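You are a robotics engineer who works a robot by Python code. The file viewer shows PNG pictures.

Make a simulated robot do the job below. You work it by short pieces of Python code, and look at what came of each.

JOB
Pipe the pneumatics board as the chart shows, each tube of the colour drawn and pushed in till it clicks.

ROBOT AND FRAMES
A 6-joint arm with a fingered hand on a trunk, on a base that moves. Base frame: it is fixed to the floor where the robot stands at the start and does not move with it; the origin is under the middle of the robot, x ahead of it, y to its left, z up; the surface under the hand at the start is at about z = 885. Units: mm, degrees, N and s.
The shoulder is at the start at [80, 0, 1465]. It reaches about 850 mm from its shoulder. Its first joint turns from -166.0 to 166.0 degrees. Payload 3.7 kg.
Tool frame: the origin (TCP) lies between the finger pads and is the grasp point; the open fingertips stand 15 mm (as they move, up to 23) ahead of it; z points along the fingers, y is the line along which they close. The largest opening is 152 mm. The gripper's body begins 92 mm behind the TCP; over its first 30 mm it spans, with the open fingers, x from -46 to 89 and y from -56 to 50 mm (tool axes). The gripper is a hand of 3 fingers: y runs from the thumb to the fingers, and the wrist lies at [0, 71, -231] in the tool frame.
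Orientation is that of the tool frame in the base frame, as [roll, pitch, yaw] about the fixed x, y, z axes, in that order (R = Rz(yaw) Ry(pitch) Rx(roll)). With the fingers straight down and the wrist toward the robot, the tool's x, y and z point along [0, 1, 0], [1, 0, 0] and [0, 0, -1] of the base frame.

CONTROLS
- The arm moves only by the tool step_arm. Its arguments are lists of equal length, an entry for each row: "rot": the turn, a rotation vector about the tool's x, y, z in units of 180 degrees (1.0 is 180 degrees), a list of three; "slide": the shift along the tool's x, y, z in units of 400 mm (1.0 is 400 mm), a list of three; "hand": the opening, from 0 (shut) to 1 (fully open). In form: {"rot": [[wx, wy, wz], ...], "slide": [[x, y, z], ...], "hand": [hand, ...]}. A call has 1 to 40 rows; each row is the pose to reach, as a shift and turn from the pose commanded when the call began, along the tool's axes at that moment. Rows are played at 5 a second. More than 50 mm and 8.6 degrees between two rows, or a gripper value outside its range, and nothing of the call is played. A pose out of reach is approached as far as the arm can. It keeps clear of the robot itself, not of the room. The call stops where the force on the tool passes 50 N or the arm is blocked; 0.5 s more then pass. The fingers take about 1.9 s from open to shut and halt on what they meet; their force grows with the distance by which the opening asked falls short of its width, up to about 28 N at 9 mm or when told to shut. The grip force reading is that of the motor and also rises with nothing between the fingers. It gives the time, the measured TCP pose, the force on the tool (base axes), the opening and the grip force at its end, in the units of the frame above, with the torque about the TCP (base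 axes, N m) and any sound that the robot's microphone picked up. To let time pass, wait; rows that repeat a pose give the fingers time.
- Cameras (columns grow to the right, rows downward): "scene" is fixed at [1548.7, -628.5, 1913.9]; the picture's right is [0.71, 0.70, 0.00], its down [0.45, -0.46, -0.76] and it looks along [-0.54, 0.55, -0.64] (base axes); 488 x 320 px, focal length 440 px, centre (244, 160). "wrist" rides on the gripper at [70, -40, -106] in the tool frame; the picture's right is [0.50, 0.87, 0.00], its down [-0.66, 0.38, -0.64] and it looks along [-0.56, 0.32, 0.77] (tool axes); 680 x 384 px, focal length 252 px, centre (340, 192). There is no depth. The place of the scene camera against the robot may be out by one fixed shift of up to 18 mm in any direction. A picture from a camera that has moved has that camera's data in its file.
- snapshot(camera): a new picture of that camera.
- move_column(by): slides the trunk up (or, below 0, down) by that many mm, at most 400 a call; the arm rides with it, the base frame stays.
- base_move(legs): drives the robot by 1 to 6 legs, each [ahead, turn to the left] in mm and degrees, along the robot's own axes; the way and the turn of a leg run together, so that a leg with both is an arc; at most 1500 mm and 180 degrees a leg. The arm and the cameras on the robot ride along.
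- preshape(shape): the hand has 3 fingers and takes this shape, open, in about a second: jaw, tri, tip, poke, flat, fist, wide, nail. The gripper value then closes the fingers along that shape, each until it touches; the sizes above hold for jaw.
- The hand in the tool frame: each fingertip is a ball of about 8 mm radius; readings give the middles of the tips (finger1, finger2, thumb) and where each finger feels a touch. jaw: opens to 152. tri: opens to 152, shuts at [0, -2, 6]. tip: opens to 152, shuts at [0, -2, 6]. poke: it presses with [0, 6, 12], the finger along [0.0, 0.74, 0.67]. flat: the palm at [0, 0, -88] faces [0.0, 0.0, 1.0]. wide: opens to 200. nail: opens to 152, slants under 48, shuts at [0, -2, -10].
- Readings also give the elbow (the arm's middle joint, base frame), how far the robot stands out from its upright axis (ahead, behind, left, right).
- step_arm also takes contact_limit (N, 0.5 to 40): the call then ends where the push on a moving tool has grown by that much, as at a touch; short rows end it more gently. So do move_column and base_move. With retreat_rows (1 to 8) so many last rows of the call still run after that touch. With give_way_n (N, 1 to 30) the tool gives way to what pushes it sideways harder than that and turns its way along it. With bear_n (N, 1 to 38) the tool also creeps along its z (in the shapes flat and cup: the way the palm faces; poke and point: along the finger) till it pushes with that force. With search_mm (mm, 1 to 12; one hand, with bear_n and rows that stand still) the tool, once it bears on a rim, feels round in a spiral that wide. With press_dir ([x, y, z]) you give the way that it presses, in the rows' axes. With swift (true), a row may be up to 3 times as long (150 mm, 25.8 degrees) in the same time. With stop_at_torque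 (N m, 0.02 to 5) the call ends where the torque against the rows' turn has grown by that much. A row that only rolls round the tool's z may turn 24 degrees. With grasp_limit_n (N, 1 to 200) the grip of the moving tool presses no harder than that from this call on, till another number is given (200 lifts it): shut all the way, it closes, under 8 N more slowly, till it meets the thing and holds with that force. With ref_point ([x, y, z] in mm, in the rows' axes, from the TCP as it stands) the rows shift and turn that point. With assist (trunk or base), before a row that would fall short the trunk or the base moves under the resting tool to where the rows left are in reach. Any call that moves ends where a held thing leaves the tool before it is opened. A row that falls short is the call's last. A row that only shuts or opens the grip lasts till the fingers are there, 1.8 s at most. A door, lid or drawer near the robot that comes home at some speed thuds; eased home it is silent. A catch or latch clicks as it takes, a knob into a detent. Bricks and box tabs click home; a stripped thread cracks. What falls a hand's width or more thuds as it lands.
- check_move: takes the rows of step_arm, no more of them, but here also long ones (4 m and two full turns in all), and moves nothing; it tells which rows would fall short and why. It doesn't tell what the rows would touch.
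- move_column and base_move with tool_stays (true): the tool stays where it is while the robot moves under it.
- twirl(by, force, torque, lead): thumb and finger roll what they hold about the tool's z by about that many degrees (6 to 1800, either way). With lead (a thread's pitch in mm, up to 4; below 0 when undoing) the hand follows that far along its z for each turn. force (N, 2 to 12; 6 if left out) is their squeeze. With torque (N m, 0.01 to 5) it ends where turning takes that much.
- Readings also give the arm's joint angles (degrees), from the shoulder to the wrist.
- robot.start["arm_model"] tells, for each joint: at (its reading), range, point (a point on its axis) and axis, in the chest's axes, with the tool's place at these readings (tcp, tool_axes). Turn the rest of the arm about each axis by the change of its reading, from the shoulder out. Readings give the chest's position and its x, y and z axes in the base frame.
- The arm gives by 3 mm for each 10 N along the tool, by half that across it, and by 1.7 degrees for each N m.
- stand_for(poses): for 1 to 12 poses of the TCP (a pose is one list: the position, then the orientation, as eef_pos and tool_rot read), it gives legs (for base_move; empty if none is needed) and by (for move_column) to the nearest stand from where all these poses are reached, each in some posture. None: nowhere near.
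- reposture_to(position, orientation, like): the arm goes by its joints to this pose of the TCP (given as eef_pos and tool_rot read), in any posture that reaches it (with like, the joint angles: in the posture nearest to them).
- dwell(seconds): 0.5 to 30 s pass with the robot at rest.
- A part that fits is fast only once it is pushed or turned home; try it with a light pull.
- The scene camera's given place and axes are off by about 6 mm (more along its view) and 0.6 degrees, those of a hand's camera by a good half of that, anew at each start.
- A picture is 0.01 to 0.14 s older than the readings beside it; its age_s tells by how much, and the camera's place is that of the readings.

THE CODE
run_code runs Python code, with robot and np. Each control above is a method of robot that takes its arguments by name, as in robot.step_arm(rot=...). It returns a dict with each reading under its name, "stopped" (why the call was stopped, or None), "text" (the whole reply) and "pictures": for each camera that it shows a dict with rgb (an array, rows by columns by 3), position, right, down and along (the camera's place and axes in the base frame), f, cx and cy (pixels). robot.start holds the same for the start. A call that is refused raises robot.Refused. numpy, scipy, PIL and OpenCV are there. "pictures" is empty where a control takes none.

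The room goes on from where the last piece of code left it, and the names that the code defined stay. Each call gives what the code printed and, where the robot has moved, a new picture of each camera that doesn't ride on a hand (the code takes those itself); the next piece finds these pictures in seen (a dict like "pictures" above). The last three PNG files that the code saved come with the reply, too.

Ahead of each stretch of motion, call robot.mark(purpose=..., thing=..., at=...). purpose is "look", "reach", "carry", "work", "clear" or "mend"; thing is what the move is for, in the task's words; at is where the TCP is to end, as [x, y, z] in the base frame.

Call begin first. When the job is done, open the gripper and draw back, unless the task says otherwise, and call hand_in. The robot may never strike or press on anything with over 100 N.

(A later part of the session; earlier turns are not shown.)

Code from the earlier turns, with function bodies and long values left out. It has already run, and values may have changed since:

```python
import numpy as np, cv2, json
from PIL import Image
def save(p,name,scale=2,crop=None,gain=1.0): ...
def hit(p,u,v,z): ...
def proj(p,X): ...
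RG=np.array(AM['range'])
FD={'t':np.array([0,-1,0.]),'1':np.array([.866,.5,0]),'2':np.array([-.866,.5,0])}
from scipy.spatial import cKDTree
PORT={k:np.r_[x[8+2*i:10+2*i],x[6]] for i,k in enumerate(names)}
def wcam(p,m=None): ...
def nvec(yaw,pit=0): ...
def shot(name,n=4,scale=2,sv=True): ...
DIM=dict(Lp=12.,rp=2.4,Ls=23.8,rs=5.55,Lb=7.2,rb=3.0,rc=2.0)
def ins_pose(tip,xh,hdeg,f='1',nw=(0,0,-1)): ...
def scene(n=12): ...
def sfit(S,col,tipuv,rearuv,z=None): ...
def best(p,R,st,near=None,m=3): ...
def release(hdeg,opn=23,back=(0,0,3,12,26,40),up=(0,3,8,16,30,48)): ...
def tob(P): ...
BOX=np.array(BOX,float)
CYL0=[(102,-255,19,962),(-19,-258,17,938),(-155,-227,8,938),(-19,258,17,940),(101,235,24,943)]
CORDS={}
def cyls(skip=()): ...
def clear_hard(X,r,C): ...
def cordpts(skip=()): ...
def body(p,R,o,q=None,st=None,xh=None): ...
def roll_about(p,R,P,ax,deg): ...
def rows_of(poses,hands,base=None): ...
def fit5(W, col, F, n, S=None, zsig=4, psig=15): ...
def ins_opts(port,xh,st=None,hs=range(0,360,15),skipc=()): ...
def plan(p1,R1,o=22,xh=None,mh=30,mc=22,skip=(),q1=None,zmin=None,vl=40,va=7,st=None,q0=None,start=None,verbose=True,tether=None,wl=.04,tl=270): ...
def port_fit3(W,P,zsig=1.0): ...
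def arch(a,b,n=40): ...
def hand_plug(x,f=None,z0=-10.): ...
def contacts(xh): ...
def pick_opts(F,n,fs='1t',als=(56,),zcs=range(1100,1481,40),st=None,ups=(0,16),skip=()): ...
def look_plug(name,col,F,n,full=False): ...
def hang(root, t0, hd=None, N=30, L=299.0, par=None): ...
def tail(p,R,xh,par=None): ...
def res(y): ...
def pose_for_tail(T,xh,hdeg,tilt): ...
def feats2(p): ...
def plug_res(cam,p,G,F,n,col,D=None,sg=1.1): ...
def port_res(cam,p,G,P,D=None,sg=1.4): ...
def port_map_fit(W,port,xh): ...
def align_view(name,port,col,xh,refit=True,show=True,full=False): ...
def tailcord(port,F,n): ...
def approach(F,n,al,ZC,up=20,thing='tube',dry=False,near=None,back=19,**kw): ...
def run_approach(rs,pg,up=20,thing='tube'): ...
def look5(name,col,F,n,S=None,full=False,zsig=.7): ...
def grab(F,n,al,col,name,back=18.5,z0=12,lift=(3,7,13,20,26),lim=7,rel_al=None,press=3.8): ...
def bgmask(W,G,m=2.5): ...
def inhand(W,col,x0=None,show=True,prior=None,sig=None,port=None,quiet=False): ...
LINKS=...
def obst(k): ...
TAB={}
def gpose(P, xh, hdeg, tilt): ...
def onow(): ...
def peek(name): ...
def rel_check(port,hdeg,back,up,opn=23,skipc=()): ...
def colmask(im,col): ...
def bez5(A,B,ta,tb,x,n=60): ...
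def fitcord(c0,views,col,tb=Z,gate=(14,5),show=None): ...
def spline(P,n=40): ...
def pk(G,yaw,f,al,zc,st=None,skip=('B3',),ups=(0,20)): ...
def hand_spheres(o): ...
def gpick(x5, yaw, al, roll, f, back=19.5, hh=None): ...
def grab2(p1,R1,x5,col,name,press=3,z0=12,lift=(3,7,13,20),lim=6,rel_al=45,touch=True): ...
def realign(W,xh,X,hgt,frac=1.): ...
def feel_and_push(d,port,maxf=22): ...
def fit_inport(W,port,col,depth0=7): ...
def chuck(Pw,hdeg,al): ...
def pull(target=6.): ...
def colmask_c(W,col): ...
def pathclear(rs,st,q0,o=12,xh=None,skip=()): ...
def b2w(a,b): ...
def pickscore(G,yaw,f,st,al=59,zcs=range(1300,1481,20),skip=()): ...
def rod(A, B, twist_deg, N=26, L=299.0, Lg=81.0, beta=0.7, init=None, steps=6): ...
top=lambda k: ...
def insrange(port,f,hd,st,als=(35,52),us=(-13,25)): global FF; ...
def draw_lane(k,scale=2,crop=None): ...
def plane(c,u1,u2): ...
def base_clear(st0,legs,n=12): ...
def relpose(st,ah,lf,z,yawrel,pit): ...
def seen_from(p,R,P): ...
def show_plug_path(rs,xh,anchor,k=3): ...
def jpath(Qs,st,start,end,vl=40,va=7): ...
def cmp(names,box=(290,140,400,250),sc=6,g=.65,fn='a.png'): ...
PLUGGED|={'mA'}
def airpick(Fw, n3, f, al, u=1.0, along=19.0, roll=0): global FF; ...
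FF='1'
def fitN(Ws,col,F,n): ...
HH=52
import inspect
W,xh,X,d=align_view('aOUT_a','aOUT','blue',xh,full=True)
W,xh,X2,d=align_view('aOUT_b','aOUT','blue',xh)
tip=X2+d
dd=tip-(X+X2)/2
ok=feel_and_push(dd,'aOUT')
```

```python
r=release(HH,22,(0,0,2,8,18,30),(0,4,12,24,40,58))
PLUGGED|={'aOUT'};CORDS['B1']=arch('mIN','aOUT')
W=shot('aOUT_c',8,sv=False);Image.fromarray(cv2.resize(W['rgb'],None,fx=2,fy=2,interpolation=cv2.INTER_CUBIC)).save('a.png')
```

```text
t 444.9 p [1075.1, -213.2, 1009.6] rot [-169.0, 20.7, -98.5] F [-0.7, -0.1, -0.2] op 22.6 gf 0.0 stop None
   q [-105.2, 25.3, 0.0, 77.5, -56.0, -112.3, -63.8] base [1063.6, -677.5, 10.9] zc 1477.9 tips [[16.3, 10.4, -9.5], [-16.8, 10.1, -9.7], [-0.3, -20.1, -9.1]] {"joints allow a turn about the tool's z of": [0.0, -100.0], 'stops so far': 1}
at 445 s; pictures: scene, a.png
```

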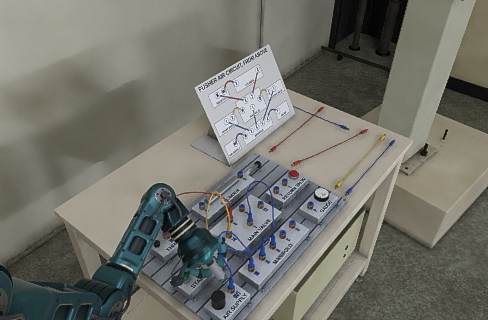

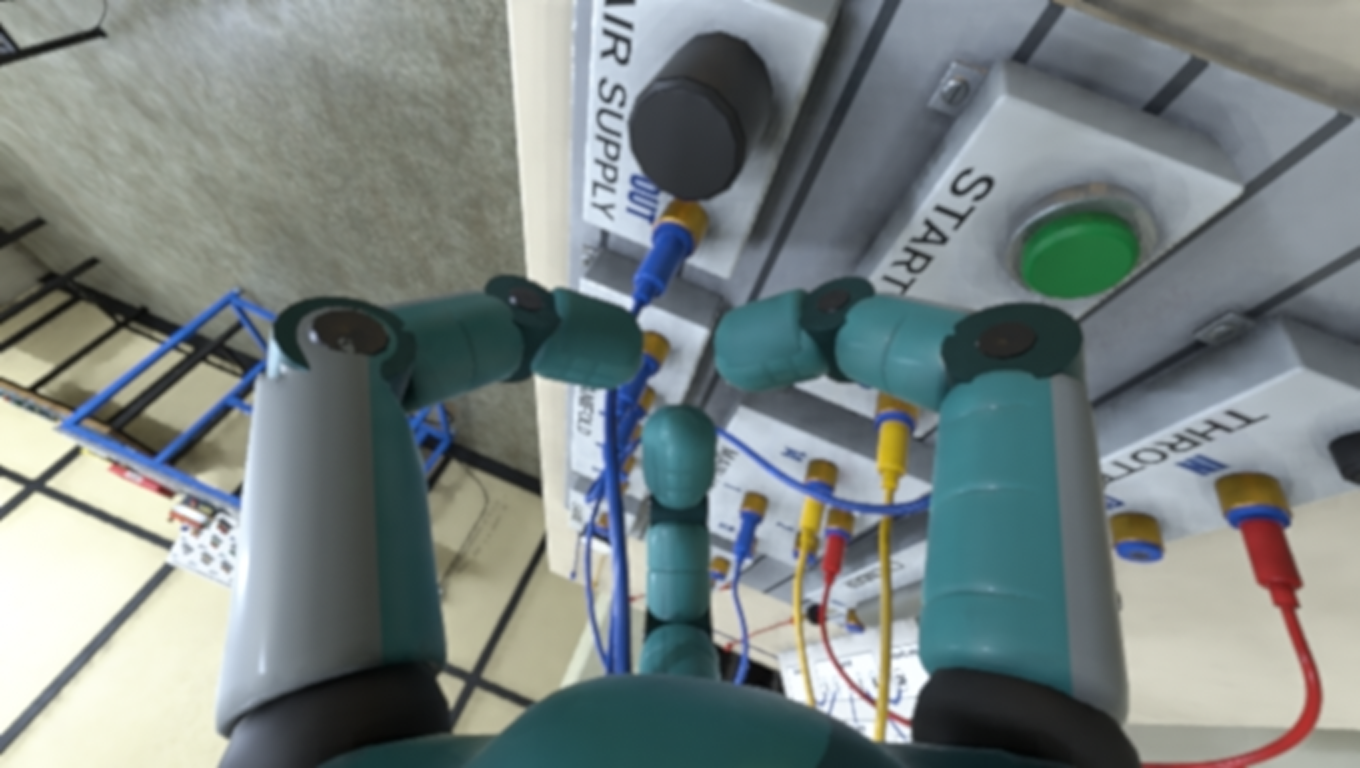

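```python
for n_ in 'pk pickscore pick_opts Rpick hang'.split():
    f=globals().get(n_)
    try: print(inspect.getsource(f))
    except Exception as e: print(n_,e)
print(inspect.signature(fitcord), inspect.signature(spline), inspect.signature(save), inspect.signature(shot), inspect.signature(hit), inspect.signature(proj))
print(RG, FD, DIM, BOX, CYL0)
S=scene(16)
im=S['rgb'][80:260,180:440]
Image.fromarray(cv2.resize(im,None,fx=5,fy=5,interpolation=cv2.INTER_CUBIC)).save('a.png')
```

```text
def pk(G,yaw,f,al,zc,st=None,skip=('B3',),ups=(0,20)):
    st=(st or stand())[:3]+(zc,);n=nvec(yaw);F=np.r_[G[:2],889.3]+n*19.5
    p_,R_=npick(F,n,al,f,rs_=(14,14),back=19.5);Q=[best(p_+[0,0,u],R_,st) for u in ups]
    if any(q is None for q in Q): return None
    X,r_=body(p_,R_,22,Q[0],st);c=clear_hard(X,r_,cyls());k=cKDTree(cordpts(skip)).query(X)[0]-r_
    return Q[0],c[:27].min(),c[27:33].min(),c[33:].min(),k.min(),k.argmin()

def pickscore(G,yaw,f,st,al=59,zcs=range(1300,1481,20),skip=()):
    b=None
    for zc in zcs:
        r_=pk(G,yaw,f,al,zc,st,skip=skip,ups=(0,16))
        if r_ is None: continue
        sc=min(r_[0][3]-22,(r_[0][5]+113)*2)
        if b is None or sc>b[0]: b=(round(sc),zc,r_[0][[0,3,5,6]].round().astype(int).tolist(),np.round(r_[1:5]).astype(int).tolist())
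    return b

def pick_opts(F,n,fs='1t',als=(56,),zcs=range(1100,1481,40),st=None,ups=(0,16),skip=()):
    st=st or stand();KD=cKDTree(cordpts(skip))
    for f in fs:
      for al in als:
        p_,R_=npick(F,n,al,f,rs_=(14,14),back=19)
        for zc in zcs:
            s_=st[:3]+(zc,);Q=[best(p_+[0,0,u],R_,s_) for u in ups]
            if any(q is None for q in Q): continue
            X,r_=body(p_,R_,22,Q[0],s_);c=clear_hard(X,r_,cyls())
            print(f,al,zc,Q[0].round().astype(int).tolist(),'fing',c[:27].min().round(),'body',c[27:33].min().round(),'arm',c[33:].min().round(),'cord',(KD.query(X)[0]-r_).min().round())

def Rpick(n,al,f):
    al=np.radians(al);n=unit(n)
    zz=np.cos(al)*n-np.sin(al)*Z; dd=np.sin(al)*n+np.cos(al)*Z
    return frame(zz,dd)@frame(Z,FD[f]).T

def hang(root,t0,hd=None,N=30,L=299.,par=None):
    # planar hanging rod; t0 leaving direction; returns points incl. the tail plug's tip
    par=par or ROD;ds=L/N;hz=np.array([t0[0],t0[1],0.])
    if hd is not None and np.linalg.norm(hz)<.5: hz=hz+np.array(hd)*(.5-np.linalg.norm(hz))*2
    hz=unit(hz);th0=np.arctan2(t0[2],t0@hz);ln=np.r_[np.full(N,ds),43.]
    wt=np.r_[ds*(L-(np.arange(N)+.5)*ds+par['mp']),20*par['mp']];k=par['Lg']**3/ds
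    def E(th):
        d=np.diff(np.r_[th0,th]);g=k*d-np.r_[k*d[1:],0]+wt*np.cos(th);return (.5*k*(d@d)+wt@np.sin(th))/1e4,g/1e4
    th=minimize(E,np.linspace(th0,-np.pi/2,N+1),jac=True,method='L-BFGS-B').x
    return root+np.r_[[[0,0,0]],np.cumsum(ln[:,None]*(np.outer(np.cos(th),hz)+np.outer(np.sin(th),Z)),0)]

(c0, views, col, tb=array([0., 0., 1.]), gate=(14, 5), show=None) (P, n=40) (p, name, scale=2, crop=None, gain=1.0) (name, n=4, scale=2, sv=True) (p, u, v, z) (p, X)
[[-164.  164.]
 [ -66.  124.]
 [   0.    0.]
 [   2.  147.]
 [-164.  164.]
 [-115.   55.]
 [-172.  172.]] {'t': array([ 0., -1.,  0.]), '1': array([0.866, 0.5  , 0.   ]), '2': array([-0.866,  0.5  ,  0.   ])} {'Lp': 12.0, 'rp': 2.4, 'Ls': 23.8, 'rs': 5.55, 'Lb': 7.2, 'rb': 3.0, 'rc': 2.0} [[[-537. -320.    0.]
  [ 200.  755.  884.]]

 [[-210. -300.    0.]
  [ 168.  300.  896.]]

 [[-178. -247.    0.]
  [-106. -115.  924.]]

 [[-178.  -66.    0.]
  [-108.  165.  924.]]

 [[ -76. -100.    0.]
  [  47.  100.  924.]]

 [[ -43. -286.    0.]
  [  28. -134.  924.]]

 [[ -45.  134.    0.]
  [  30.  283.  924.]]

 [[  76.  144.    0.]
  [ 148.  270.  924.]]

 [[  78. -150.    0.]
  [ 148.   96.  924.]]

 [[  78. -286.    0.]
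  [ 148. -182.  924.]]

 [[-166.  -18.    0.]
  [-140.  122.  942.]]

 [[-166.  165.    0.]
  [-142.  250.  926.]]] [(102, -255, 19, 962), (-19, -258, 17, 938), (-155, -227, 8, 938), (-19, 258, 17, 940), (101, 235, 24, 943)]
at 445 s; pictures: a.png
```

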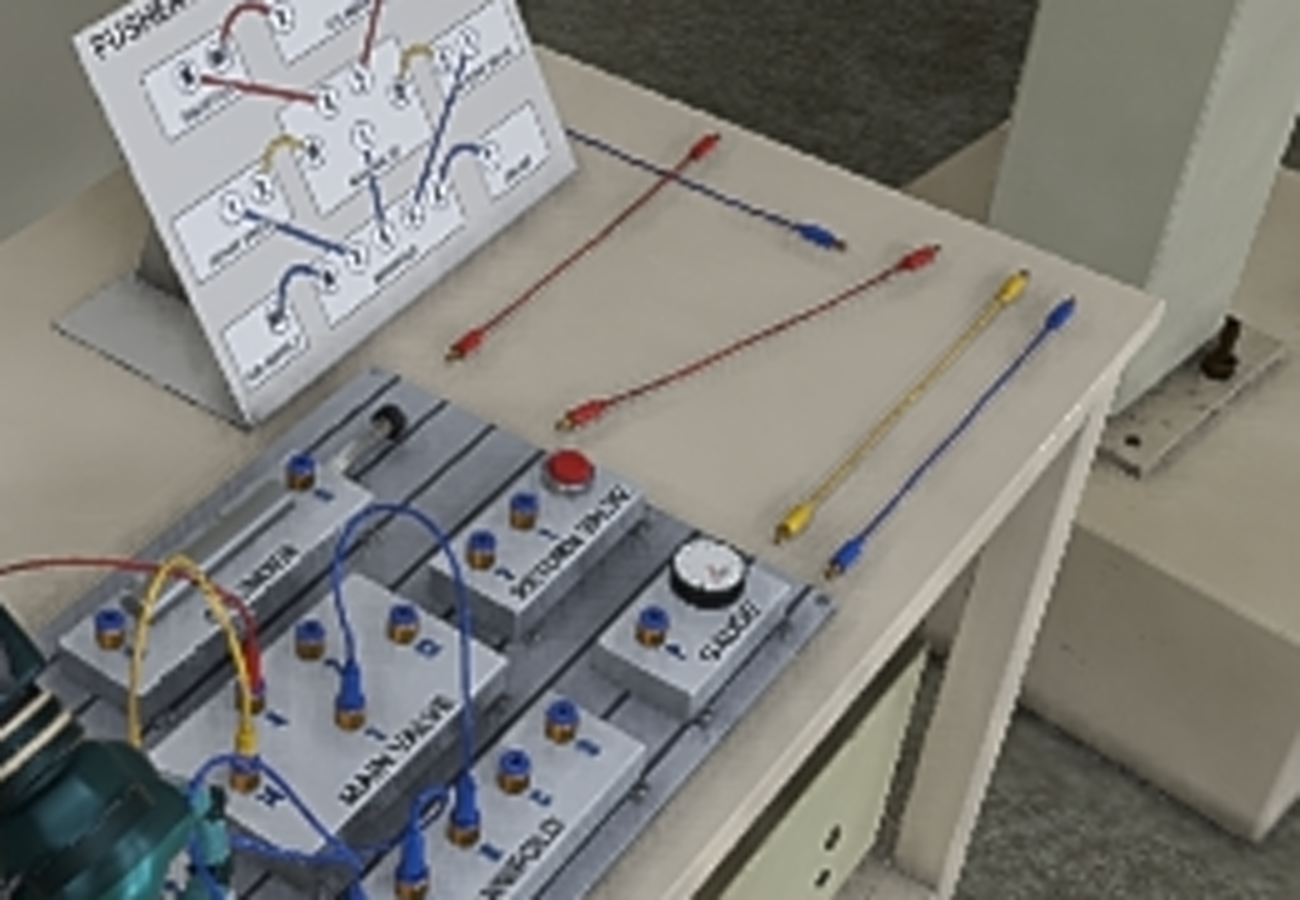

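```python
cv_=lambda x,y:(180+(x+.5)/5-.5,80+(y+.5)/5-.5)
PL={}
for k,col,t,r_ in [('R2n','red',(449,358),(478,335)),('R2f','red',(716,136),(692,156)),('R3n','red',(557,425),(605,405)),('R3f','red',(938,249),(897,266)),('Y2n','yel',(778,540),(808,508)),('Y2f','yel',(1025,272),(1000,300)),('B4n','blue',(828,576),(860,542)),('B4f','blue',(1072,298),(1047,328)),('B5','blue',(843,246),(800,232))]:
    x=sfit(S,col,cv_(*t),cv_(*r_));PL[k]=x;G=np.r_[x[:2],889.3]-nvec(x[2])*19.5;print(k,x.round(1),'G',G.round(),'board',tob(G).round())
print(TAB.keys() if isinstance(TAB,dict) else type(TAB)); print(LINKS)
print({k:tob(v).round().tolist() for k,v in PORT.items()})
```

```text
, ('mIN', '1', 165), ('mIN', '1', 180), ('mIN', '1', 195), ('mIN', '1', 210), ('mIN', '1', 225), ('mIN', '1', 240), ('mIN', '1', 255), ('mIN', '1', 270), ('mIN', '1', 285), ('mIN', '1', 300), ('mIN', '1', 315), ('mIN', '1', 330), ('mIN', '1', 345), ('thOUT', 't', 0), ('thOUT', 't', 15), ('thOUT', 't', 30), ('thOUT', 't', 45), ('thOUT', 't', 60), ('thOUT', 't', 75), ('thOUT', 't', 90), ('thOUT', 't', 105), ('thOUT', 't', 120), ('thOUT', 't', 135), ('thOUT', 't', 150), ('thOUT', 't', 165), ('thOUT', 't', 180), ('thOUT', 't', 195), ('thOUT', 't', 210), ('thOUT', 't', 225), ('thOUT', 't', 240), ('thOUT', 't', 255), ('thOUT', 't', 270), ('thOUT', 't', 285), ('thOUT', 't', 300), ('thOUT', 't', 315), ('thOUT', 't', 330), ('thOUT', 't', 345), ('cyA', 't', 0), ('cyA', 't', 15), ('cyA', 't', 30), ('cyA', 't', 45), ('cyA', 't', 60), ('cyA', 't', 75), ('cyA', 't', 90), ('cyA', 't', 105), ('cyA', 't', 120), ('cyA', 't', 135), ('cyA', 't', 150), ('cyA', 't', 165), ('cyA', 't', 180), ('cyA', 't', 195), ('cyA', 't', 210), ('cyA', 't', 225), ('cyA', 't', 240), ('cyA', 't', 255), ('cyA', 't', 270), ('cyA', 't', 285), ('cyA',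 't', 300), ('cyA', 't', 315), ('cyA', 't', 330), ('cyA', 't', 345), ('cyB', 't', 0), ('cyB', 't', 15), ('cyB', 't', 30), ('cyB', 't', 45), ('cyB', 't', 60), ('cyB', 't', 75), ('cyB', 't', 90), ('cyB', 't', 105), ('cyB', 't', 120), ('cyB', 't', 135), ('cyB', 't', 150), ('cyB', 't', 165), ('cyB', 't', 180), ('cyB', 't', 195), ('cyB', 't', 210), ('cyB', 't', 225), ('cyB', 't', 240), ('cyB', 't', 255), ('cyB', 't', 270), ('cyB', 't', 285), ('cyB', 't', 300), ('cyB', 't', 315), ('cyB', 't', 330), ('cyB', 't', 345), ('m2', 't', 0), ('m2', 't', 15), ('m2', 't', 30), ('m2', 't', 45), ('m2', 't', 60), ('m2', 't', 75), ('m2', 't', 90), ('m2', 't', 105), ('m2', 't', 120), ('m2', 't', 135), ('m2', 't', 150), ('m2', 't', 165), ('m2', 't', 180), ('m2', 't', 195), ('m2', 't', 210), ('m2', 't', 225), ('m2', 't', 240), ('m2', 't', 255), ('m2', 't', 270), ('m2', 't', 285), ('m2', 't', 300), ('m2', 't', 315), ('m2', 't', 330), ('m2', 't', 345), ('m12', 't', 0), ('m12', 't', 15), ('m12', 't', 30), ('m12', 't', 45), ('m12', 't', 60), ('m12', 't', 75), ('m12', 't', 90), ('m12', 't', 105), ('m12', 't', 120), ('m12', 't', 135), ('m12', 't', 150), ('m12', 't', 165), ('m12', 't', 180), ('m12', 't', 195), ('m12', 't', 210), ('m12', 't', 225), ('m12', 't', 240), ('m12', 't', 255), ('m12', 't', 270), ('m12', 't', 285), ('m12', 't', 300), ('m12', 't', 315), ('m12', 't', 330), ('m12', 't', 345), ('re2', 't', 0), ('re2', 't', 15), ('re2', 't', 30), ('re2', 't', 45), ('re2', 't', 60), ('re2', 't', 75), ('re2', 't', 90), ('re2', 't', 105), ('re2', 't', 120), ('re2', 't', 135), ('re2', 't', 150), ('re2', 't', 165), ('re2', 't', 180), ('re2', 't', 195), ('re2', 't', 210), ('re2', 't', 225), ('re2', 't', 240), ('re2', 't', 255), ('re2', 't', 270), ('re2', 't', 285), ('re2', 't', 300), ('re2', 't', 315), ('re2',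 't', 330), ('re2', 't', 345), ('st1', 't', 0), ('st1', 't', 15), ('st1', 't', 30), ('st1', 't', 45), ('st1', 't', 60), ('st1', 't', 75), ('st1', 't', 90), ('st1', 't', 105), ('st1', 't', 120), ('st1', 't', 135), ('st1', 't', 150), ('st1', 't', 165), ('st1', 't', 180), ('st1', 't', 195), ('st1', 't', 210), ('st1', 't', 225), ('st1', 't', 240), ('st1', 't', 255), ('st1', 't', 270), ('st1', 't', 285), ('st1', 't', 300), ('st1', 't', 315), ('st1', 't', 330), ('st1', 't', 345), ('mA', 't', 0), ('mA', 't', 15), ('mA', 't', 30), ('mA', 't', 45), ('mA', 't', 60), ('mA', 't', 75), ('mA', 't', 90), ('mA', 't', 105), ('mA', 't', 120), ('mA', 't', 135), ('mA', 't', 150), ('mA', 't', 165), ('mA', 't', 180), ('mA', 't', 195), ('mA', 't', 210), ('mA', 't', 225), ('mA', 't', 240), ('mA', 't', 255), ('mA', 't', 270), ('mA', 't', 285), ('mA', 't', 300), ('mA', 't', 315), ('mA', 't', 330), ('mA', 't', 345), ('m1', 't', 0), ('m1', 't', 15), ('m1', 't', 30), ('m1', 't', 45), ('m1', 't', 60), ('m1', 't', 75), ('m1', 't', 90), ('m1', 't', 105), ('m1', 't', 120), ('m1', 't', 135), ('m1', 't', 150), ('m1', 't', 165), ('m1', 't', 180), ('m1', 't', 195), ('m1', 't', 210), ('m1', 't', 225), ('m1', 't', 240), ('m1', 't', 255), ('m1', 't', 270), ('m1', 't', 285), ('m1', 't', 300), ('m1', 't', 315), ('m1', 't', 330), ('m1', 't', 345), ('mB', 't', 0), ('mB', 't', 15), ('mB', 't', 30), ('mB', 't', 45), ('mB', 't', 60), ('mB', 't', 75), ('mB', 't', 90), ('mB', 't', 105), ('mB', 't', 120), ('mB', 't', 135), ('mB', 't', 150), ('mB', 't', 165), ('mB', 't', 180), ('mB', 't', 195), ('mB', 't', 210), ('mB', 't', 225), ('mB', 't', 240), ('mB', 't', 255), ('mB', 't', 270), ('mB', 't', 285), ('mB', 't', 300), ('mB', 't', 315), ('mB', 't', 330), ('mB', 't', 345), ('re1', 't', 0), ('re1', 't', 15), ('re1', 't', 30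), ('re1', 't', 45), ('re1', 't', 60), ('re1', 't', 75), ('re1', 't', 90), ('re1', 't', 105), ('re1', 't', 120), ('re1', 't', 135), ('re1', 't', 150), ('re1', 't', 165), ('re1', 't', 180), ('re1', 't', 195), ('re1', 't', 210), ('re1', 't', 225), ('re1', 't', 240), ('re1', 't', 255), ('re1', 't', 270), ('re1', 't', 285), ('re1', 't', 300), ('re1', 't', 315), ('re1', 't', 330), ('re1', 't', 345), ('mC', 't', 0), ('mC', 't', 15), ('mC', 't', 30), ('mC', 't', 45), ('mC', 't', 60), ('mC', 't', 75), ('mC', 't', 90), ('mC', 't', 105), ('mC', 't', 120), ('mC', 't', 135), ('mC', 't', 150), ('mC', 't', 165), ('mC', 't', 180), ('mC', 't', 195), ('mC', 't', 210), ('mC', 't', 225), ('mC', 't', 240), ('mC', 't', 255), ('mC', 't', 270), ('mC', 't', 285), ('mC', 't', 300), ('mC', 't', 315), ('mC', 't', 330), ('mC', 't', 345), ('mD', 't', 0), ('mD', 't', 15), ('mD', 't', 30), ('mD', 't', 45), ('mD', 't', 60), ('mD', 't', 75), ('mD', 't', 90), ('mD', 't', 105), ('mD', 't', 120), ('mD', 't', 135), ('mD', 't', 150), ('mD', 't', 165), ('mD', 't', 180), ('mD', 't', 195), ('mD', 't', 210), ('mD', 't', 225), ('mD', 't', 240), ('mD', 't', 255), ('mD', 't', 270), ('mD', 't', 285), ('mD', 't', 300), ('mD', 't', 315), ('mD', 't', 330), ('mD', 't', 345), ('gP', 't', 0), ('gP', 't', 15), ('gP', 't', 30), ('gP', 't', 45), ('gP', 't', 60), ('gP', 't', 75), ('gP', 't', 90), ('gP', 't', 105), ('gP', 't', 120), ('gP', 't', 135), ('gP', 't', 150), ('gP', 't', 165), ('gP', 't', 180), ('gP', 't', 195), ('gP', 't', 210), ('gP', 't', 225), ('gP', 't', 240), ('gP', 't', 255), ('gP', 't', 270), ('gP', 't', 285), ('gP', 't', 300), ('gP', 't', 315), ('gP', 't', 330), ('gP', 't', 345), ('aOUT', 't', 0), ('aOUT', 't', 15), ('aOUT', 't', 30), ('aOUT', 't', 45), ('aOUT', 't', 60), ('aOUT', 't', 75), ('aOUT', 't', 90),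 ('aOUT', 't', 105), ('aOUT', 't', 120), ('aOUT', 't', 135), ('aOUT', 't', 150), ('aOUT', 't', 165), ('aOUT', 't', 180), ('aOUT', 't', 195), ('aOUT', 't', 210), ('aOUT', 't', 225), ('aOUT', 't', 240), ('aOUT', 't', 255), ('aOUT', 't', 270), ('aOUT', 't', 285), ('aOUT', 't', 300), ('aOUT', 't', 315), ('aOUT', 't', 330), ('aOUT', 't', 345), ('mIN', 't', 0), ('mIN', 't', 15), ('mIN', 't', 30), ('mIN', 't', 45), ('mIN', 't', 60), ('mIN', 't', 75), ('mIN', 't', 90), ('mIN', 't', 105), ('mIN', 't', 120), ('mIN', 't', 135), ('mIN', 't', 150), ('mIN', 't', 165), ('mIN', 't', 180), ('mIN', 't', 195), ('mIN', 't', 210), ('mIN', 't', 225), ('mIN', 't', 240), ('mIN', 't', 255), ('mIN', 't', 270), ('mIN', 't', 285), ('mIN', 't', 300), ('mIN', 't', 315), ('mIN', 't', 330), ('mIN', 't', 345)])
{'L1': ('thOUT', 'cyA'), 'L2': ('thIN', 'm4'), 'L3': ('cyB', 'm2'), 'L4': ('st2', 'm14'), 'L5': ('m12', 're2'), 'L6': ('st1', 'mA'), 'L7': ('m1', 'mB'), 'L8': ('re1', 'mC'), 'L9': ('mD', 'gP'), 'L10': ('aOUT', 'mIN')}
{'thIN': [-154.0, -190.0], 'thOUT': [-154.0, -140.0], 'cyA': [-154.0, -42.0], 'cyB': [-154.0, 142.0], 'm4': [-54.0, -29.0], 'm2': [-54.0, 28.0], 'm12': [-19.0, 75.0], 'm1': [-1.0, 0.0], 'm14': [-20.0, -75.0], 'st1': [-19.0, -204.0], 'st2': [-19.0, -158.0], 're2': [-19.0, 158.0], 're1': [-19.0, 205.0], 'gP': [101.0, 171.0], 'mIN': [100.0, -125.0], 'mA': [101.0, -75.0], 'mB': [101.0, -26.0], 'mC': [100.0, 23.0], 'mD': [101.0, 71.0], 'aOUT': [100.0, -207.0]}
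at 445 s; pictures: none, as the robot has not moved
```

```python
for k,x in PL.items():
    G=np.r_[x[:2],889.3]-nvec(x[2])*19.5;print(k,x.round(1),'G',G.round(),'board',tob(G).round())
def drawc(P,keys,sc=4,crop=None):
    im=cv2.resize(P['rgb'],None,fx=sc,fy=sc,interpolation=cv2.INTER_CUBIC).copy();cam=P if 'tp' not in P else wcam(P)
    for k in keys:
        c=CORDS[k] if isinstance(k,str) else k
        uv=np.array([proj(cam,x) for x in c])
        for u,v in uv:
            if np.isfinite(u) and abs(u)<2000 and abs(v)<2000: cv2.circle(im,(int((u+.5)*sc),int((v+.5)*sc)),2,(0,255,0),-1)
    if crop: im=im[crop[1]*sc:crop[3]*sc,crop[0]*sc:crop[2]*sc]
    return im
Image.fromarray(drawc(S,CORDS.keys(),6,(160,160,350,320))).save('a.png')
Image.fromarray(drawc(W,CORDS.keys(),2)).save('b.png')
print(CORDS['B3'][::4].round())
```

```text
R2n [759.7 349.1 -82. ] G [757. 368. 889.] board [-180.  378.]
R2f [721.9 708.9  96.5] G [724. 690. 889.] board [-180.  701.]
R3n [867.9 348.1 -98.5] G [871. 367. 889.] board [-66. 366.]
R3f [937.9 700.1  76.9] G [933. 681. 889.] board [ 27. 672.]
Y2n [1042.3  362.8  -82.4] G [1040.  382.  889.] board [103. 364.]
Y2f [1006.   721.5   97.4] G [1009.  702.  889.] board [104. 685.]
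B4n [1085.9  360.3  -84.5] G [1084.  380.  889.] board [147. 357.]
B4f [1050.4  717.4   95. ] G [1052.  698.  889.] board [147. 677.]
B5 [875.7 661.3   7.7] G [856. 659. 889.] board [-52. 657.]
[[ 9.720e+02  1.000e+01  9.740e+02]
 [ 9.620e+02  1.400e+01  9.870e+02]
 [ 9.460e+02  2.500e+01  1.008e+03]
 [ 9.380e+02  3.700e+01  1.030e+03]
 [ 9.430e+02  4.700e+01  1.050e+03]
 [ 9.630e+02  5.100e+01  1.064e+03]
 [ 9.920e+02  4.700e+01  1.070e+03]
 [ 1.025e+03  3.500e+01  1.065e+03]
 [ 1.054e+03  1.700e+01  1.047e+03]
 [ 1.072e+03 -1.000e+00  1.012e+03]]
at 445 s; pictures: a.png, b.png
```

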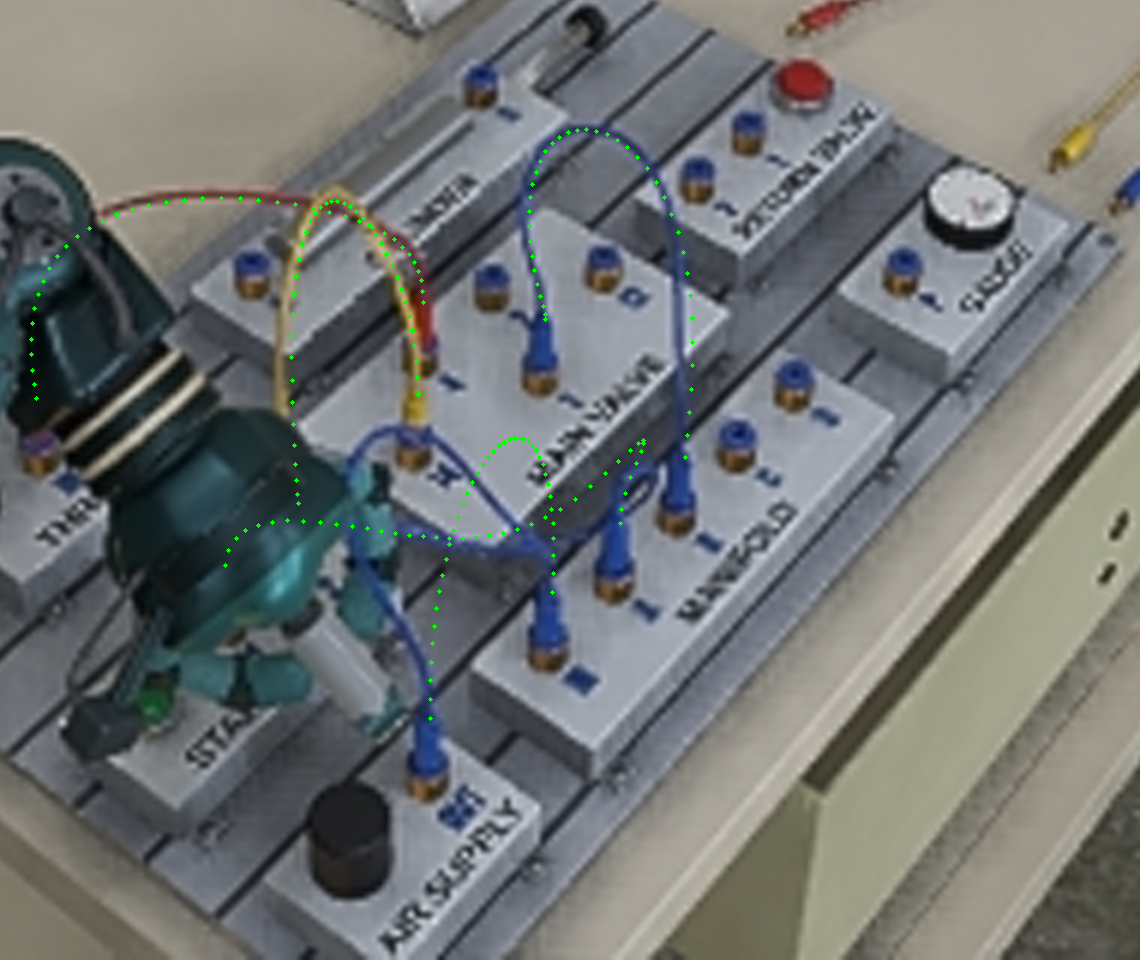

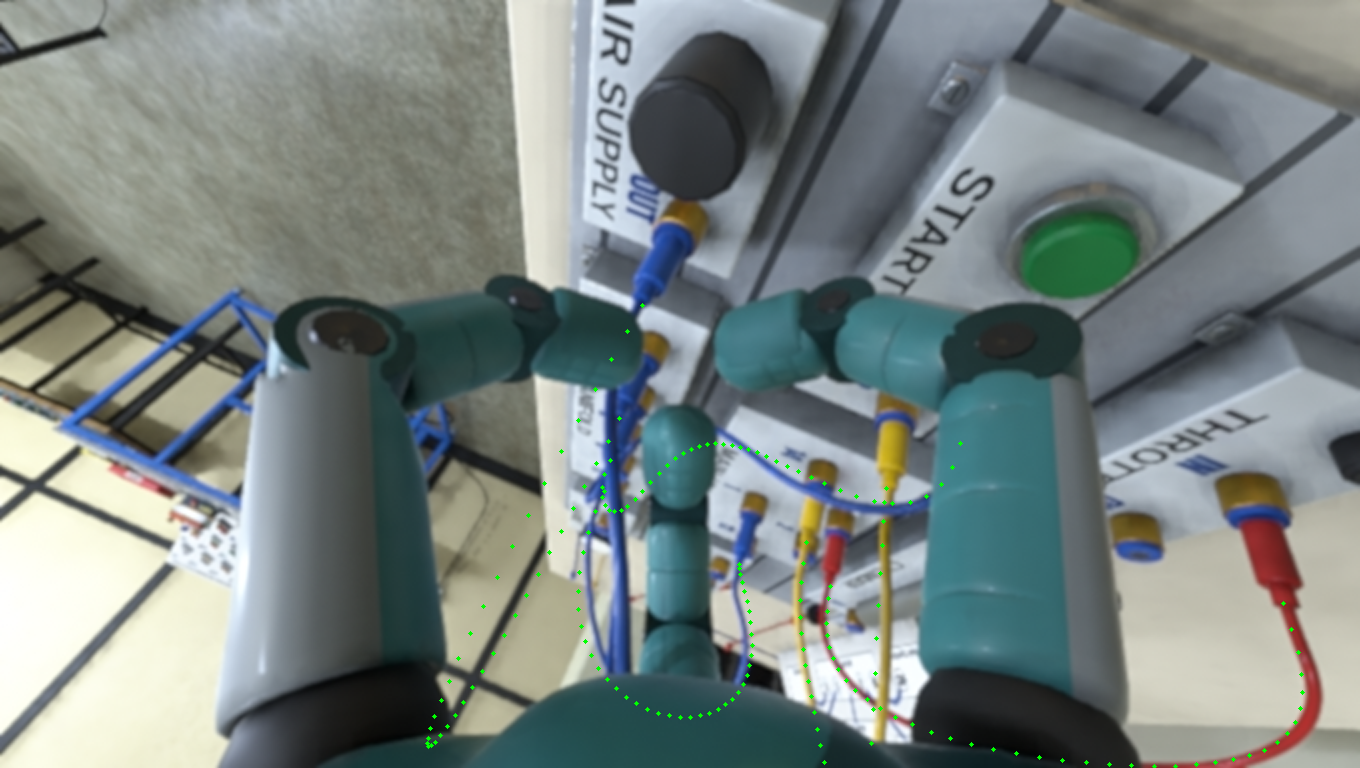

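```python
import time
def stb(a,b,hd,zc=1400):
    P=b2w(a,b);return (float(P[0]),float(P[1]),hd+5.7,zc)
GG={k:np.r_[x[:2],889.3]-nvec(x[2])*19.5 for k,x in PL.items()}
t0=time.time()
for b in (100,250,400,550,700):
    st=stb(495,b,180);print('== b',b,np.round(st))
    for k in PL:
        o=[(f,pickscore(GG[k],PL[k][2],f,st,zcs=range(1140,1481,40))) for f in '1t']
        o=[x for x in o if x[1]]
        if o: print('  ',k,o)
print(time.time()-t0)
```

```text
== b 100 [1455.  159.  186. 1400.]
   R3f [('1', (14, 1140, [54, 36, -75, 106], [0, 58, 121, 279]))]
   Y2f [('1', (34, 1140, [64, 56, -95, 83], [0, 58, 91, 304])), ('t', (53, 1140, [54, 75, -61, -147], [0, 58, 16, 272]))]
   B4n [('1', (13, 1460, [46, 43, -106, -85], [0, 58, 182, 283]))]
   B4f [('1', (41, 1220, [67, 63, -92, 80], [0, 58, 122, 314])), ('t', (62, 1140, [57, 84, -65, -151], [0, 58, 20, 277]))]
== b 250 [1440.  308.  186. 1400.]
   R3n [('t', (15, 1340, [32, 37, -104, 76], [0, 58, 139, 294]))]
   R3f [('1', (57, 1260, [43, 81, -84, 118], [0, 58, 75, 362])), ('t', (49, 1180, [31, 73, -89, -120], [0, 58, 20, 328]))]
   Y2f [('1', (56, 1340, [56, 85, -85, 87], [0, 58, 140, 389])), ('t', (80, 1220, [41, 102, -71, -141], [0, 58, 34, 351]))]
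   B4f [('1', (64, 1380, [59, 87, -81, 83], [0, 58, 170, 393])), ('t', (83, 1260, [44, 105, -68, -138], [0, 58, 68, 357]))]
== b 400 [1425.  457.  186. 1400.]
   R2f [('1', (27, 1140, [23, 49, -80, 118], [0, 58, 87, 431]))]
   R3n [('t', (38, 1340, [16, 68, -94, 95], [0, 58, 117, 294]))]
   R3f [('1', (67, 1380, [27, 89, -72, 133], [0, 58, 145, 444])), ('t', (36, 1380, [14, 58, -93, -86], [0, 58, 132, 402]))]
   Y2n [('t', (7, 1460, [23, 71, -109, 72], [0, 58, 140, 308]))]
   Y2f [('1', (76, 1420, [40, 98, -72, 98], [0, 58, 170, 467])), ('t', (74, 1340, [21, 103, -76, -115], [0, 58, 100, 436]))]
   B4f [('1', (79, 1420, [44, 105, -74, 97], [0, 58, 175, 466])), ('t', (78, 1380, [22, 102, -74, -107], [0, 58, 117, 438]))]
   B5 [('1', (23, 1180, [20, 49, -101, -161], [0, 58, 106, 418]))]
== b 550 [1410.  607.  186. 1400.]
   R2f [('1', (45, 1180, [8, 67, -86, 131], [0, 58, 61, 509])), ('t', (10, 1140, [-2, 32, -94, -99], [0, 58, 99, 449]))]
   R3n [('t', (59, 1300, [-3, 81, -80, 112], [0, 58, 70, 294]))]
   R3f [('1', (70, 1380, [5, 99, -78, 154], [0, 58, 142, 492])), ('t', (10, 1420, [-5, 50, -108, -71], [0, 58, 142, 420]))]
   Y2n [('t', (54, 1460, [-3, 77, -86, 83], [0, 58, 139, 308]))]
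   Y2f [('1', (88, 1420, [14, 111, -69, 125], [0, 58, 170, 543])), ('t', (43, 1460, [-6, 79, -92, -81], [0, 58, 138, 438]))]
   B4n [('t', (61, 1460, [-5, 87, -82, 85], [0, 58, 138, 316]))]
   B4f [('1', (90, 1420, [13, 117, -68, 128], [0, 58, 181, 544])), ('t', (33, 1460, [-9, 86, -97, -80], [0, 58, 137, 438]))]
   B5 [('1', (25, 1300, [5, 50, -100, -142], [0, 58, 158, 491]))]
== b 700 [1395.  756.  186. 1400.]
   R2f [('1', (45, 1180, [-8, 67, -87, 145], [0, 58, 61, 543]))]
   R3n [('t', (68, 1140, [-21, 90, -78, 141], [0, 58, -36, 294]))]
   R3f [('1', (27, 1300, [-19, 106, -99, 168], [0, 58, 74, 492]))]
   Y2n [('1', (17, 1460, [-35, 49, -105, -5], [0, 58, 195, 308])), ('t', (74, 1300, [-28, 102, -76, 123], [0, 58, 81, 308]))]
   Y2f [('1', (79, 1460, [-20, 101, -65, 162], [0, 58, 180, 543]))]
   B4n [('1', (11, 1460, [-39, 63, -107, 3], [0, 58, 189, 316])), ('t', (83, 1300, [-33, 111, -71, 128], [0, 58, 88, 316]))]
   B4f [('1', (74, 1420, [-26, 115, -76, 168], [0, 58, 178, 544]))]
   B5 [('1', (12, 1300, [-11, 45, -107, -127], [0, 58, 171, 513]))]
1.1549110412597656
at 445 s; pictures: none, as the robot has not moved
```

```python
CORDS['B1']=spline(np.array([PORT['mIN']+[0,0,31],[1076,-105,1005],[1045,-115,1050],[1025,-145,1080],[1050,-175,1055],[1085,-186,1005],PORT['aOUT']+[0,0,31]]))
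def insq(port,h,st,f='1',als=(28,45),zcs=range(1200,1481,40),skipc=()):
    global FF
    f0=FF;FF=f;KD=cKDTree(cordpts(skipc));C=cyls(skip=(port,));bs=None
    for zc in zcs:
        s_=st[:3]+(zc,);sc=[];cl=[]
        for al in als:
            x_=np.array([0,0,20,al,0.]);p_,R_=ins_pose(PORT[port]-[0,0,13],x_,h);Q=[best(p_+[0,0,u],R_,s_) for u in (0,45)]
            if any(q is None or q[5]>0 for q in Q): sc=None;break
            sc+= [min(q[3]-22,(q[5]+113)*2,(170-abs(q[6]))*2) for q in Q]
            X,r_=body(p_+[0,0,2],R_,18,Q[0],s_);cl.append((clear_hard(X,r_,C).min(),(KD.query(X)[0]-r_).min()))
        if sc is None: continue
        if bs is None or min(sc)>bs[0]: bs=(round(min(sc)),zc,np.min(cl,0).round().astype(int).tolist())
    FF=f0;return bs
t0=time.time()
for b in (250,400):
    st=stb(495,b,180);print('== b',b)
    for port in ('cyB','m2','re2','m12','re1','mC','gP','mD'):
        o=[(h,insq(port,h,st)) for h in range(120,331,15)]
        print(' ',port,' '.join(f"{h}:{x[0]},{x[2][0]},{x[2][1]}" for h,x in o if x))
print(time.time()-t0)
```

```text
== b 250
  cyB 150:12,1,-9 165:32,3,-25 180:50,3,-16 195:62,3,31 210:72,3,76 225:60,3,104 240:25,-17,104 255:9,1,108 270:24,1,115 285:27,1,126 300:1,1,138
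  m2 165:13,-12,-13 180:34,3,-29 195:57,3,-36 210:70,3,-35 225:76,-4,-25 240:59,-13,-16 255:26,-10,-7 270:3,-19,2 285:27,3,10 300:34,3,15 315:29,3,21 330:6,5,18
  re2 150:4,3,-10 165:27,3,26 180:53,3,64 195:70,3,70 210:82,3,75 225:66,3,84 240:22,3,94 255:10,-19,105 270:31,-13,117 285:45,-10,111 300:36,2,98 315:12,3,86
  m12 165:16,3,-23 180:39,3,-8 195:60,3,2 210:76,3,14 225:84,3,25 240:44,4,34 255:19,6,39 270:10,-7,41 285:36,-3,42 300:42,6,34 315:27,3,22 330:6,3,11
  re1 150:12,3,5 165:36,3,53 180:64,3,95 195:79,3,111 210:83,3,116 225:40,3,124 240:18,3,134 255:12,-8,146 270:43,-12,158 285:41,-12,154 300:27,-5,141 315:4,3,129
  mC 180:4,3,-5 195:29,2,-4 210:58,3,5 225:79,3,14 240:89,3,23 255:35,-1,32 270:4,-14,31 285:15,-10,23 300:42,2,13 315:45,3,0 330:25,5,-13
  gP 165:4,3,110 180:33,3,112 195:66,3,116 210:88,3,124 225:64,3,134 255:7,-12,154 270:36,-15,142 285:51,-15,131 300:29,-8,122 315:11,3,115
  mD 180:10,3,29 195:37,3,30 210:68,3,38 225:87,3,49 240:76,4,63 285:30,7,57 300:52,6,49 315:37,3,40 330:19,5,14
== b 400
  cyB 165:10,3,-25 180:30,3,-16 195:46,3,31 210:59,3,76 225:63,3,104 240:54,5,104 255:21,1,108 285:18,1,126 300:6,1,138
  m2 180:14,3,-29 195:34,3,-36 210:49,3,-35 225:63,-4,-25 240:68,-13,-16 255:54,-2,-7 270:20,-3,2 285:6,3,10 300:21,3,15 315:22,3,21
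  re2 165:3,3,26 180:33,3,64 195:49,3,70 210:68,3,75 225:80,3,84 240:70,3,94 255:30,-1,105 270:11,-13,117 285:29,-10,111 300:34,2,98 315:33,3,86 330:14,3,76
  m12 180:16,3,-8 195:40,3,2 210:57,3,14 225:68,3,25 240:77,4,34 255:46,6,39 270:20,-7,41 285:15,-3,42 300:26,6,34 315:31,3,22 330:21,3,11
  re1 165:14,3,53 180:37,3,95 195:57,3,111 210:74,3,116 225:85,3,124 240:51,3,134 255:22,-8,146 270:6,-15,158 285:36,-12,154 300:40,-5,141 315:31,3,129 330:10,3,119
  mC 195:23,2,-4 210:45,3,5 225:62,3,14 240:73,3,23 255:81,-1,32 270:40,-14,31 285:19,-10,23 300:15,2,13 315:35,3,0 330:37,5,-13
  gP 180:4,3,112 195:29,3,116 210:58,3,124 225:79,3,134 240:90,3,146 255:36,-12,154 270:5,-15,142 285:15,-15,131 300:42,-8,122 315:46,3,115 330:26,4,106
  mD 195:22,3,30 210:47,3,38 225:65,3,49 240:79,4,63 255:75,6,74 270:32,7,65 285:12,6,57 300:23,6,49 315:38,3,40 330:39,5,14
5.472116947174072
at 445 s; pictures: none, as the robot has not moved
```

```python
def insq(port,h,st,f='1',als=(28,45),zcs=range(1200,1481,35),skipc=(),u0=0):
    global FF
    f0=FF;FF=f;KD=cKDTree(cordpts(skipc));C=cyls(skip=(port,));bs=None
    for zc in zcs:
        s_=st[:3]+(zc,);sc=[];cl=[]
        for al in als:
            x_=np.array([0,u0,20,al,0.]);p_,R_=ins_pose(PORT[port]-[0,0,13],x_,h);Q=[best(p_+[0,0,u],R_,s_) for u in (0,45)]
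            if any(q is None or q[5]>0 for q in Q): sc=None;break
            X,r_=body(p_+[0,0,2],R_,18,Q[0],s_);c=clear_hard(X,r_,C);k=KD.query(X)[0]-r_
            sc+= [min(q[3]-22,(q[5]+113)*2,(170-abs(q[6]))*2,c[33:].min(),k[33:].min()+10) for q in Q]
            cl.append((c[:33].min(),k[:33].min()))
        if sc is None: continue
        if bs is None or min(sc)>bs[0]: bs=(round(min(sc)),zc,np.array(cl).round().astype(int).T.tolist())
    FF=f0;return bs
for b in (250,330,410):
    st=stb(495,b,180);print('== b',b)
    for port,hs in (('cyB',range(195,301,15)),('m2',range(240,331,10))):
        for h in hs: print('  ',port,h,insq(port,h,st))
```

```text
== b 250
   cyB 195 (64, 1340, [[15, 3], [46, 31]])
   cyB 210 (70, 1340, [[15, 3], [76, 79]])
   cyB 225 (59, 1410, [[15, 3], [106, 104]])
   cyB 240 (21, 1270, [[17, 5], [104, 107]])
   cyB 255 (9, 1480, [[13, 1], [108, 114]])
   cyB 270 (20, 1410, [[13, 1], [115, 125]])
   cyB 285 (24, 1270, [[13, 1], [126, 137]])
   cyB 300 (1, 1200, [[13, 1], [138, 150]])
   m2 240 (60, 1445, [[-1, -13], [-16, -6]])
   m2 250 (31, 1270, [[2, -7], [-9, -3]])
   m2 260 (15, 1235, [[7, 3], [-5, 2]])
   m2 270 (2, 1480, [[13, 3], [2, 8]])
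   m2 280 (28, 1480, [[15, 3], [8, 14]])
   m2 290 (29, 1410, [[15, 3], [12, 20]])
   m2 300 (33, 1375, [[15, 3], [15, 25]])
   m2 310 (34, 1305, [[15, 3], [19, 30]])
   m2 320 (23, 1270, [[16, 3], [23, 28]])
   m2 330 (6, 1200, [[15, 5], [18, 23]])
== b 330
   cyB 195 (55, 1340, [[15, 3], [46, 31]])
   cyB 210 (62, 1340, [[15, 3], [76, 79]])
   cyB 225 (65, 1340, [[15, 3], [106, 104]])
   cyB 240 (38, 1305, [[17, 5], [104, 107]])
   cyB 255 (6, 1235, [[13, 1], [108, 114]])
   cyB 270 (12, 1410, [[13, 1], [115, 125]])
   cyB 285 (22, 1305, [[13, 1], [126, 137]])
   cyB 300 (10, 1200, [[13, 1], [138, 150]])
   m2 240 (71, 1375, [[-1, -13], [-16, -6]])
   m2 250 (50, 1410, [[2, -7], [-9, -3]])
   m2 260 (26, 1270, [[7, 3], [-5, 2]])
   m2 270 (9, 1235, [[13, 3], [2, 8]])
   m2 280 (14, 1480, [[15, 3], [8, 14]])
   m2 290 (20, 1445, [[15, 3], [12, 20]])
   m2 300 (28, 1375, [[15, 3], [15, 25]])
   m2 310 (28, 1305, [[15, 3], [19, 30]])
   m2 320 (27, 1200, [[16, 3], [23, 28]])
   m2 330 None
== b 410
   cyB 195 (45, 1270, [[15, 3], [46, 31]])
   cyB 210 (54, 1305, [[15, 3], [76, 79]])
   cyB 225 (59, 1305, [[15, 3], [106, 104]])
   cyB 240 (55, 1340, [[17, 5], [104, 107]])
   cyB 255 (21, 1235, [[13, 1], [108, 114]])
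   cyB 270 None
   cyB 285 (14, 1305, [[13, 1], [126, 137]])
   cyB 300 (4, 1200, [[13, 1], [138, 150]])
   m2 240 (67, 1305, [[-1, -13], [-16, -6]])
   m2 250 (63, 1340, [[2, -7], [-9, -3]])
   m2 260 (40, 1305, [[7, 3], [-5, 2]])
   m2 270 (19, 1235, [[13, 3], [2, 8]])
   m2 280 (2, 1200, [[15, 3], [8, 14]])
   m2 290 (11, 1410, [[15, 3], [12, 20]])
   m2 300 (18, 1340, [[15, 3], [15, 25]])
   m2 310 (22, 1270, [[15, 3], [19, 30]])
   m2 320 (7, 1200, [[16, 3], [23, 28]])
   m2 330 None
at 445 s; pictures: none, as the robot has not moved
```

```python
def pickscore(G,yaw,f,st,al=59,zcs=range(1100,1481,20),skip=()):
    b=None
    for zc in zcs:
        r_=pk(G,yaw,f,al,zc,st,skip=skip,ups=(0,16))
        if r_ is None or r_[0][5]>0: continue
        sc=min(r_[0][3]-22,(r_[0][5]+113)*2,(171-abs(r_[0][6]))*2,r_[3]-10)
        if b is None or sc>b[0]: b=(round(sc),zc,r_[0][[0,3,5,6]].round().astype(int).tolist(),np.round(r_[1:5]).astype(int).tolist())
    return b
for b in (300,350,400):
    st=stb(492,b,180);print('== b',b)
    for k in ('R2f','B5'): print('  ',k,pickscore(GG[k],PL[k][2],'1',st))
    for a_,b_ in ((-140,365),(-60,368),(30,400),(130,385)):
        for yw in (80,100,120):
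            G=np.r_[b2w(a_,b_)[:2],889.3];print('  ',(a_,b_),yw,[(f,pickscore(G,yw,f,st)) for f in '1t'])
print(robot.start['text'][:1500] if 'text' in robot.start else '')
```

```text
== b 300
   R2f None
   B5 None
   (-140, 365) 80 [('1', (29, 1260, [-3, 69, -82, 157], [0, 45, 47, 192])), ('t', None)]
   (-140, 365) 100 [('1', (53, 1300, [-1, 75, -77, 137], [0, 44, 70, 207])), ('t', (26, 1240, [-11, 48, -99, -95], [0, 44, 49, 127]))]
   (-140, 365) 120 [('1', (57, 1320, [2, 79, -77, 114], [0, 49, 82, 231])), ('t', (42, 1300, [-10, 64, -80, -104], [0, 49, 56, 127]))]
   (-60, 368) 80 [('1', (34, 1280, [-3, 93, -91, 154], [0, 34, 45, 189])), ('t', None)]
   (-60, 368) 100 [('1', (68, 1360, [-1, 90, -75, 137], [0, 26, 97, 207])), ('t', (31, 1360, [-12, 58, -97, -87], [0, 26, 75, 111]))]
   (-60, 368) 120 [('1', (70, 1360, [3, 95, -78, 114], [0, 24, 103, 233])), ('t', (52, 1360, [-12, 78, -81, -101], [0, 24, 62, 123]))]
   (30, 400) 80 [('1', (41, 1320, [1, 111, -91, 150], [0, 48, 90, 228])), ('t', (14, 1460, [-8, 36, -103, -60], [0, 47, 100, 146]))]
   (30, 400) 100 [('1', (80, 1400, [5, 104, -72, 131], [0, 47, 126, 253])), ('t', (39, 1460, [-10, 61, -92, -76], [0, 47, 84, 146]))]
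   (30, 400) 120 [('1', (81, 1420, [10, 103, -71, 105], [0, 52, 145, 276])), ('t', (66, 1420, [-10, 88, -77, -96], [0, 52, 77, 175]))]
   (130, 385) 80 [('1', (36, 1340, [-1, 127, -91, 153], [0, 45, 129, 248])), ('t', None)]
   (130, 385) 100 [('1', (76, 1400, [3, 121, -73, 133], [0, 45, 162, 275])), ('t', (30, 1480, [-17, 78, -98, -74], [0, 45, 104, 166]))]
   (130, 385) 120 [('1', (93, 1440, [12, 115, -66, 103], [0, 49, 186, 292])), ('t', (66, 1480, [-18, 88, -80, -81], [0, 49, 138, 207]))]
== b 350
   R2f (14, 1100, [27, 36, -77, 113], [0, 58, 103, 400])
   B5 (17, 1160, [24, 39, -96, -163], [0, 58, 122, 390])
   (-140, 365) 80 [('1', (23, 1220, [-8, 72, -89, 160], [0, 45, 34, 197])), ('t', None)]
   (-140, 365) 100 [('1', (54, 1280, [-7, 77, -80, 142], [0, 44, 64, 211])), ('t', (19, 1220, [-16, 44, -104, -94], [0, 44, 48, 133]))]
   (-140, 365) 120 [('1', (60, 1300, [-4, 82, -80, 121], [0, 49, 78, 234])), ('t', (40, 1280, [-16, 63, -86, -103], [0, 49, 50, 127]))]
   (-60, 368) 80 [('1', (25, 1260, [-10, 94, -96, 158], [0, 34, 40, 189])), ('t', None)]
   (-60, 368) 100 [('1', (58, 1320, [-8, 95, -84, 142], [0, 26, 85, 207])), ('t', (23, 1380, [-18, 45, -100, -77], [0, 26, 84, 111]))]
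   (-60, 368) 120 [('1', (72, 1360, [-4, 95, -77, 121], [0, 24, 111, 233])), ('t', (52, 1360, [-19, 74, -87, -98], [0, 24, 63, 123]))]
   (30, 400) 80 [('1', (31, 1300, [-7, 113, -97, 156], [0, 48, 76, 228])), ('t', (6, 1460, [-15, 28, -106, -53], [0, 47, 106, 146]))]
   (30, 400) 100 [('1', (63, 1360, [-4, 111, -82, 139], [0, 47, 121, 253])), ('t', (31, 1460, [-18, 57, -98, -72], [0, 47, 86, 146]))]
   (30, 400) 120 [('1', (82, 1420, [1, 104, -70, 115], [0, 52, 150, 276])), ('t', (58, 1440, [-18, 80, -83, -88], [0, 52, 82, 175]))]
   (130, 385) 80 [('1', (21, 1320, [-13, 129, -98, 160], [0, 45, 125, 248])), ('t', None)]
   (130, 385) 100 [('1', (53, 1360, [-10, 128, -83, 144], [0, 45, 155, 275])), ('t', (14, 1480, [-26, 75, -106, -70], [0, 45, 103, 166]))]
   (130, 385) 120 [('1', (93, 1440, [-3, 115, -64, 118], [0, 49, 190, 292])), ('t', (44, 1480, [-29, 85, -91, -78], [0, 49, 135, 207]))]
== b 400
   R2f (30, 1100, [23, 52, -86, 118], [0, 58, 64, 431])
   B5 (24, 1220, [20, 46, -97, -158], [0, 58, 130, 419])
   (-140, 365) 80 [('1', (17, 1160, [-14, 72, -97, 162], [0, 45, 27, 202])), ('t', None)]
   (-140, 365) 100 [('1', (49, 1260, [-13, 76, -83, 147], [0, 44, 68, 211])), ('t', (11, 1200, [-21, 36, -107, -90], [0, 44, 62, 137]))]
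   (-140, 365) 120 [('1', (60, 1280, [-10, 82, -82, 126], [0, 49, 76, 234])), ('t', (38, 1260, [-21, 60, -91, -102], [0, 49, 50, 127]))]
   (-60, 368) 80 [('1', (17, 1240, [-16, 93, -99, 163], [0, 34, 35, 189])), ('t', None)]
   (-60, 368) 100 [('1', (47, 1300, [-14, 95, -87, 148], [0, 26, 70, 207])), ('t', (15, 1360, [-24, 42, -105, -76], [0, 26, 83, 111]))]
   (-60, 368) 120 [('1', (72, 1360, [-11, 94, -76, 128], [0, 24, 120, 233])), ('t', (43, 1360, [-25, 68, -92, -93], [0, 24, 66, 123]))]
   (30, 400) 80 [('1', (21, 1280, [-15, 113, -102, 160], [0, 48, 57, 228])), ('t', None)]
   (30, 400) 100 [('1', (49, 1340, [-13, 112, -87, 146], [0, 47, 119, 253])), ('t', (21, 1460, [-24, 50, -103, -67], [0, 47, 89, 146]))]
   (30, 400) 120 [('1', (81, 1420, [-9, 103, -69, 125], [0, 52, 156, 276])), ('t', (47, 1460, [-26, 69, -88, -80], [0, 52, 89, 175]))]
   (130, 385) 80 [('1', (10, 1300, [-24, 129, -106, 166], [0, 45, 117, 248])), ('t', None)]
   (130, 385) 100 [('1', (35, 1320, [-22, 132, -95, 152], [0, 45, 142, 275])), ('t', None)]
   (130, 385) 120 [('1', (75, 1400, [-17, 123, -73, 133], [0, 49, 179, 292])), ('t', (28, 1480, [-38, 80, -99, -74], [0, 49, 132, 207]))]
clock: 0.0
eef_pos: [426.6, 424.4, 1131.4]
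tool_rot: [-179.8, 0.2, 90.0]
ft_force: [0.4, 0.4, -0.8]
moment: [0.0, -0.02, 0.01]
opening: 151.7
gripper_force: 0.1
shape: jaw
fingertips: [[73.0, 41.8, 6.9], [-72.6, 41.8, 5.3], [-0.1, -84.1, 5.5]]
joint angles: [-45.5, 79.1, 0.0, 2.3, 29.1, -109.5, 48.5]
elbow: [318.4, 243.4, 1433.4]
trunk travel left (down, up): [-825.0, 15.0]
robot x, y, heading: [-0.2, 0.0, 0.0]
stands out: [559.0, 268.0, 520.0, 304.0]
chest position: [0.2, 1.1, 1464.7]
chest axes: [[1.0, 0.0, 0.0], [0.0, 1.0, -0.0002], [0.0, 0.0002, 1.0]]
at 445 s; pictures: none, as the robot has not moved
```

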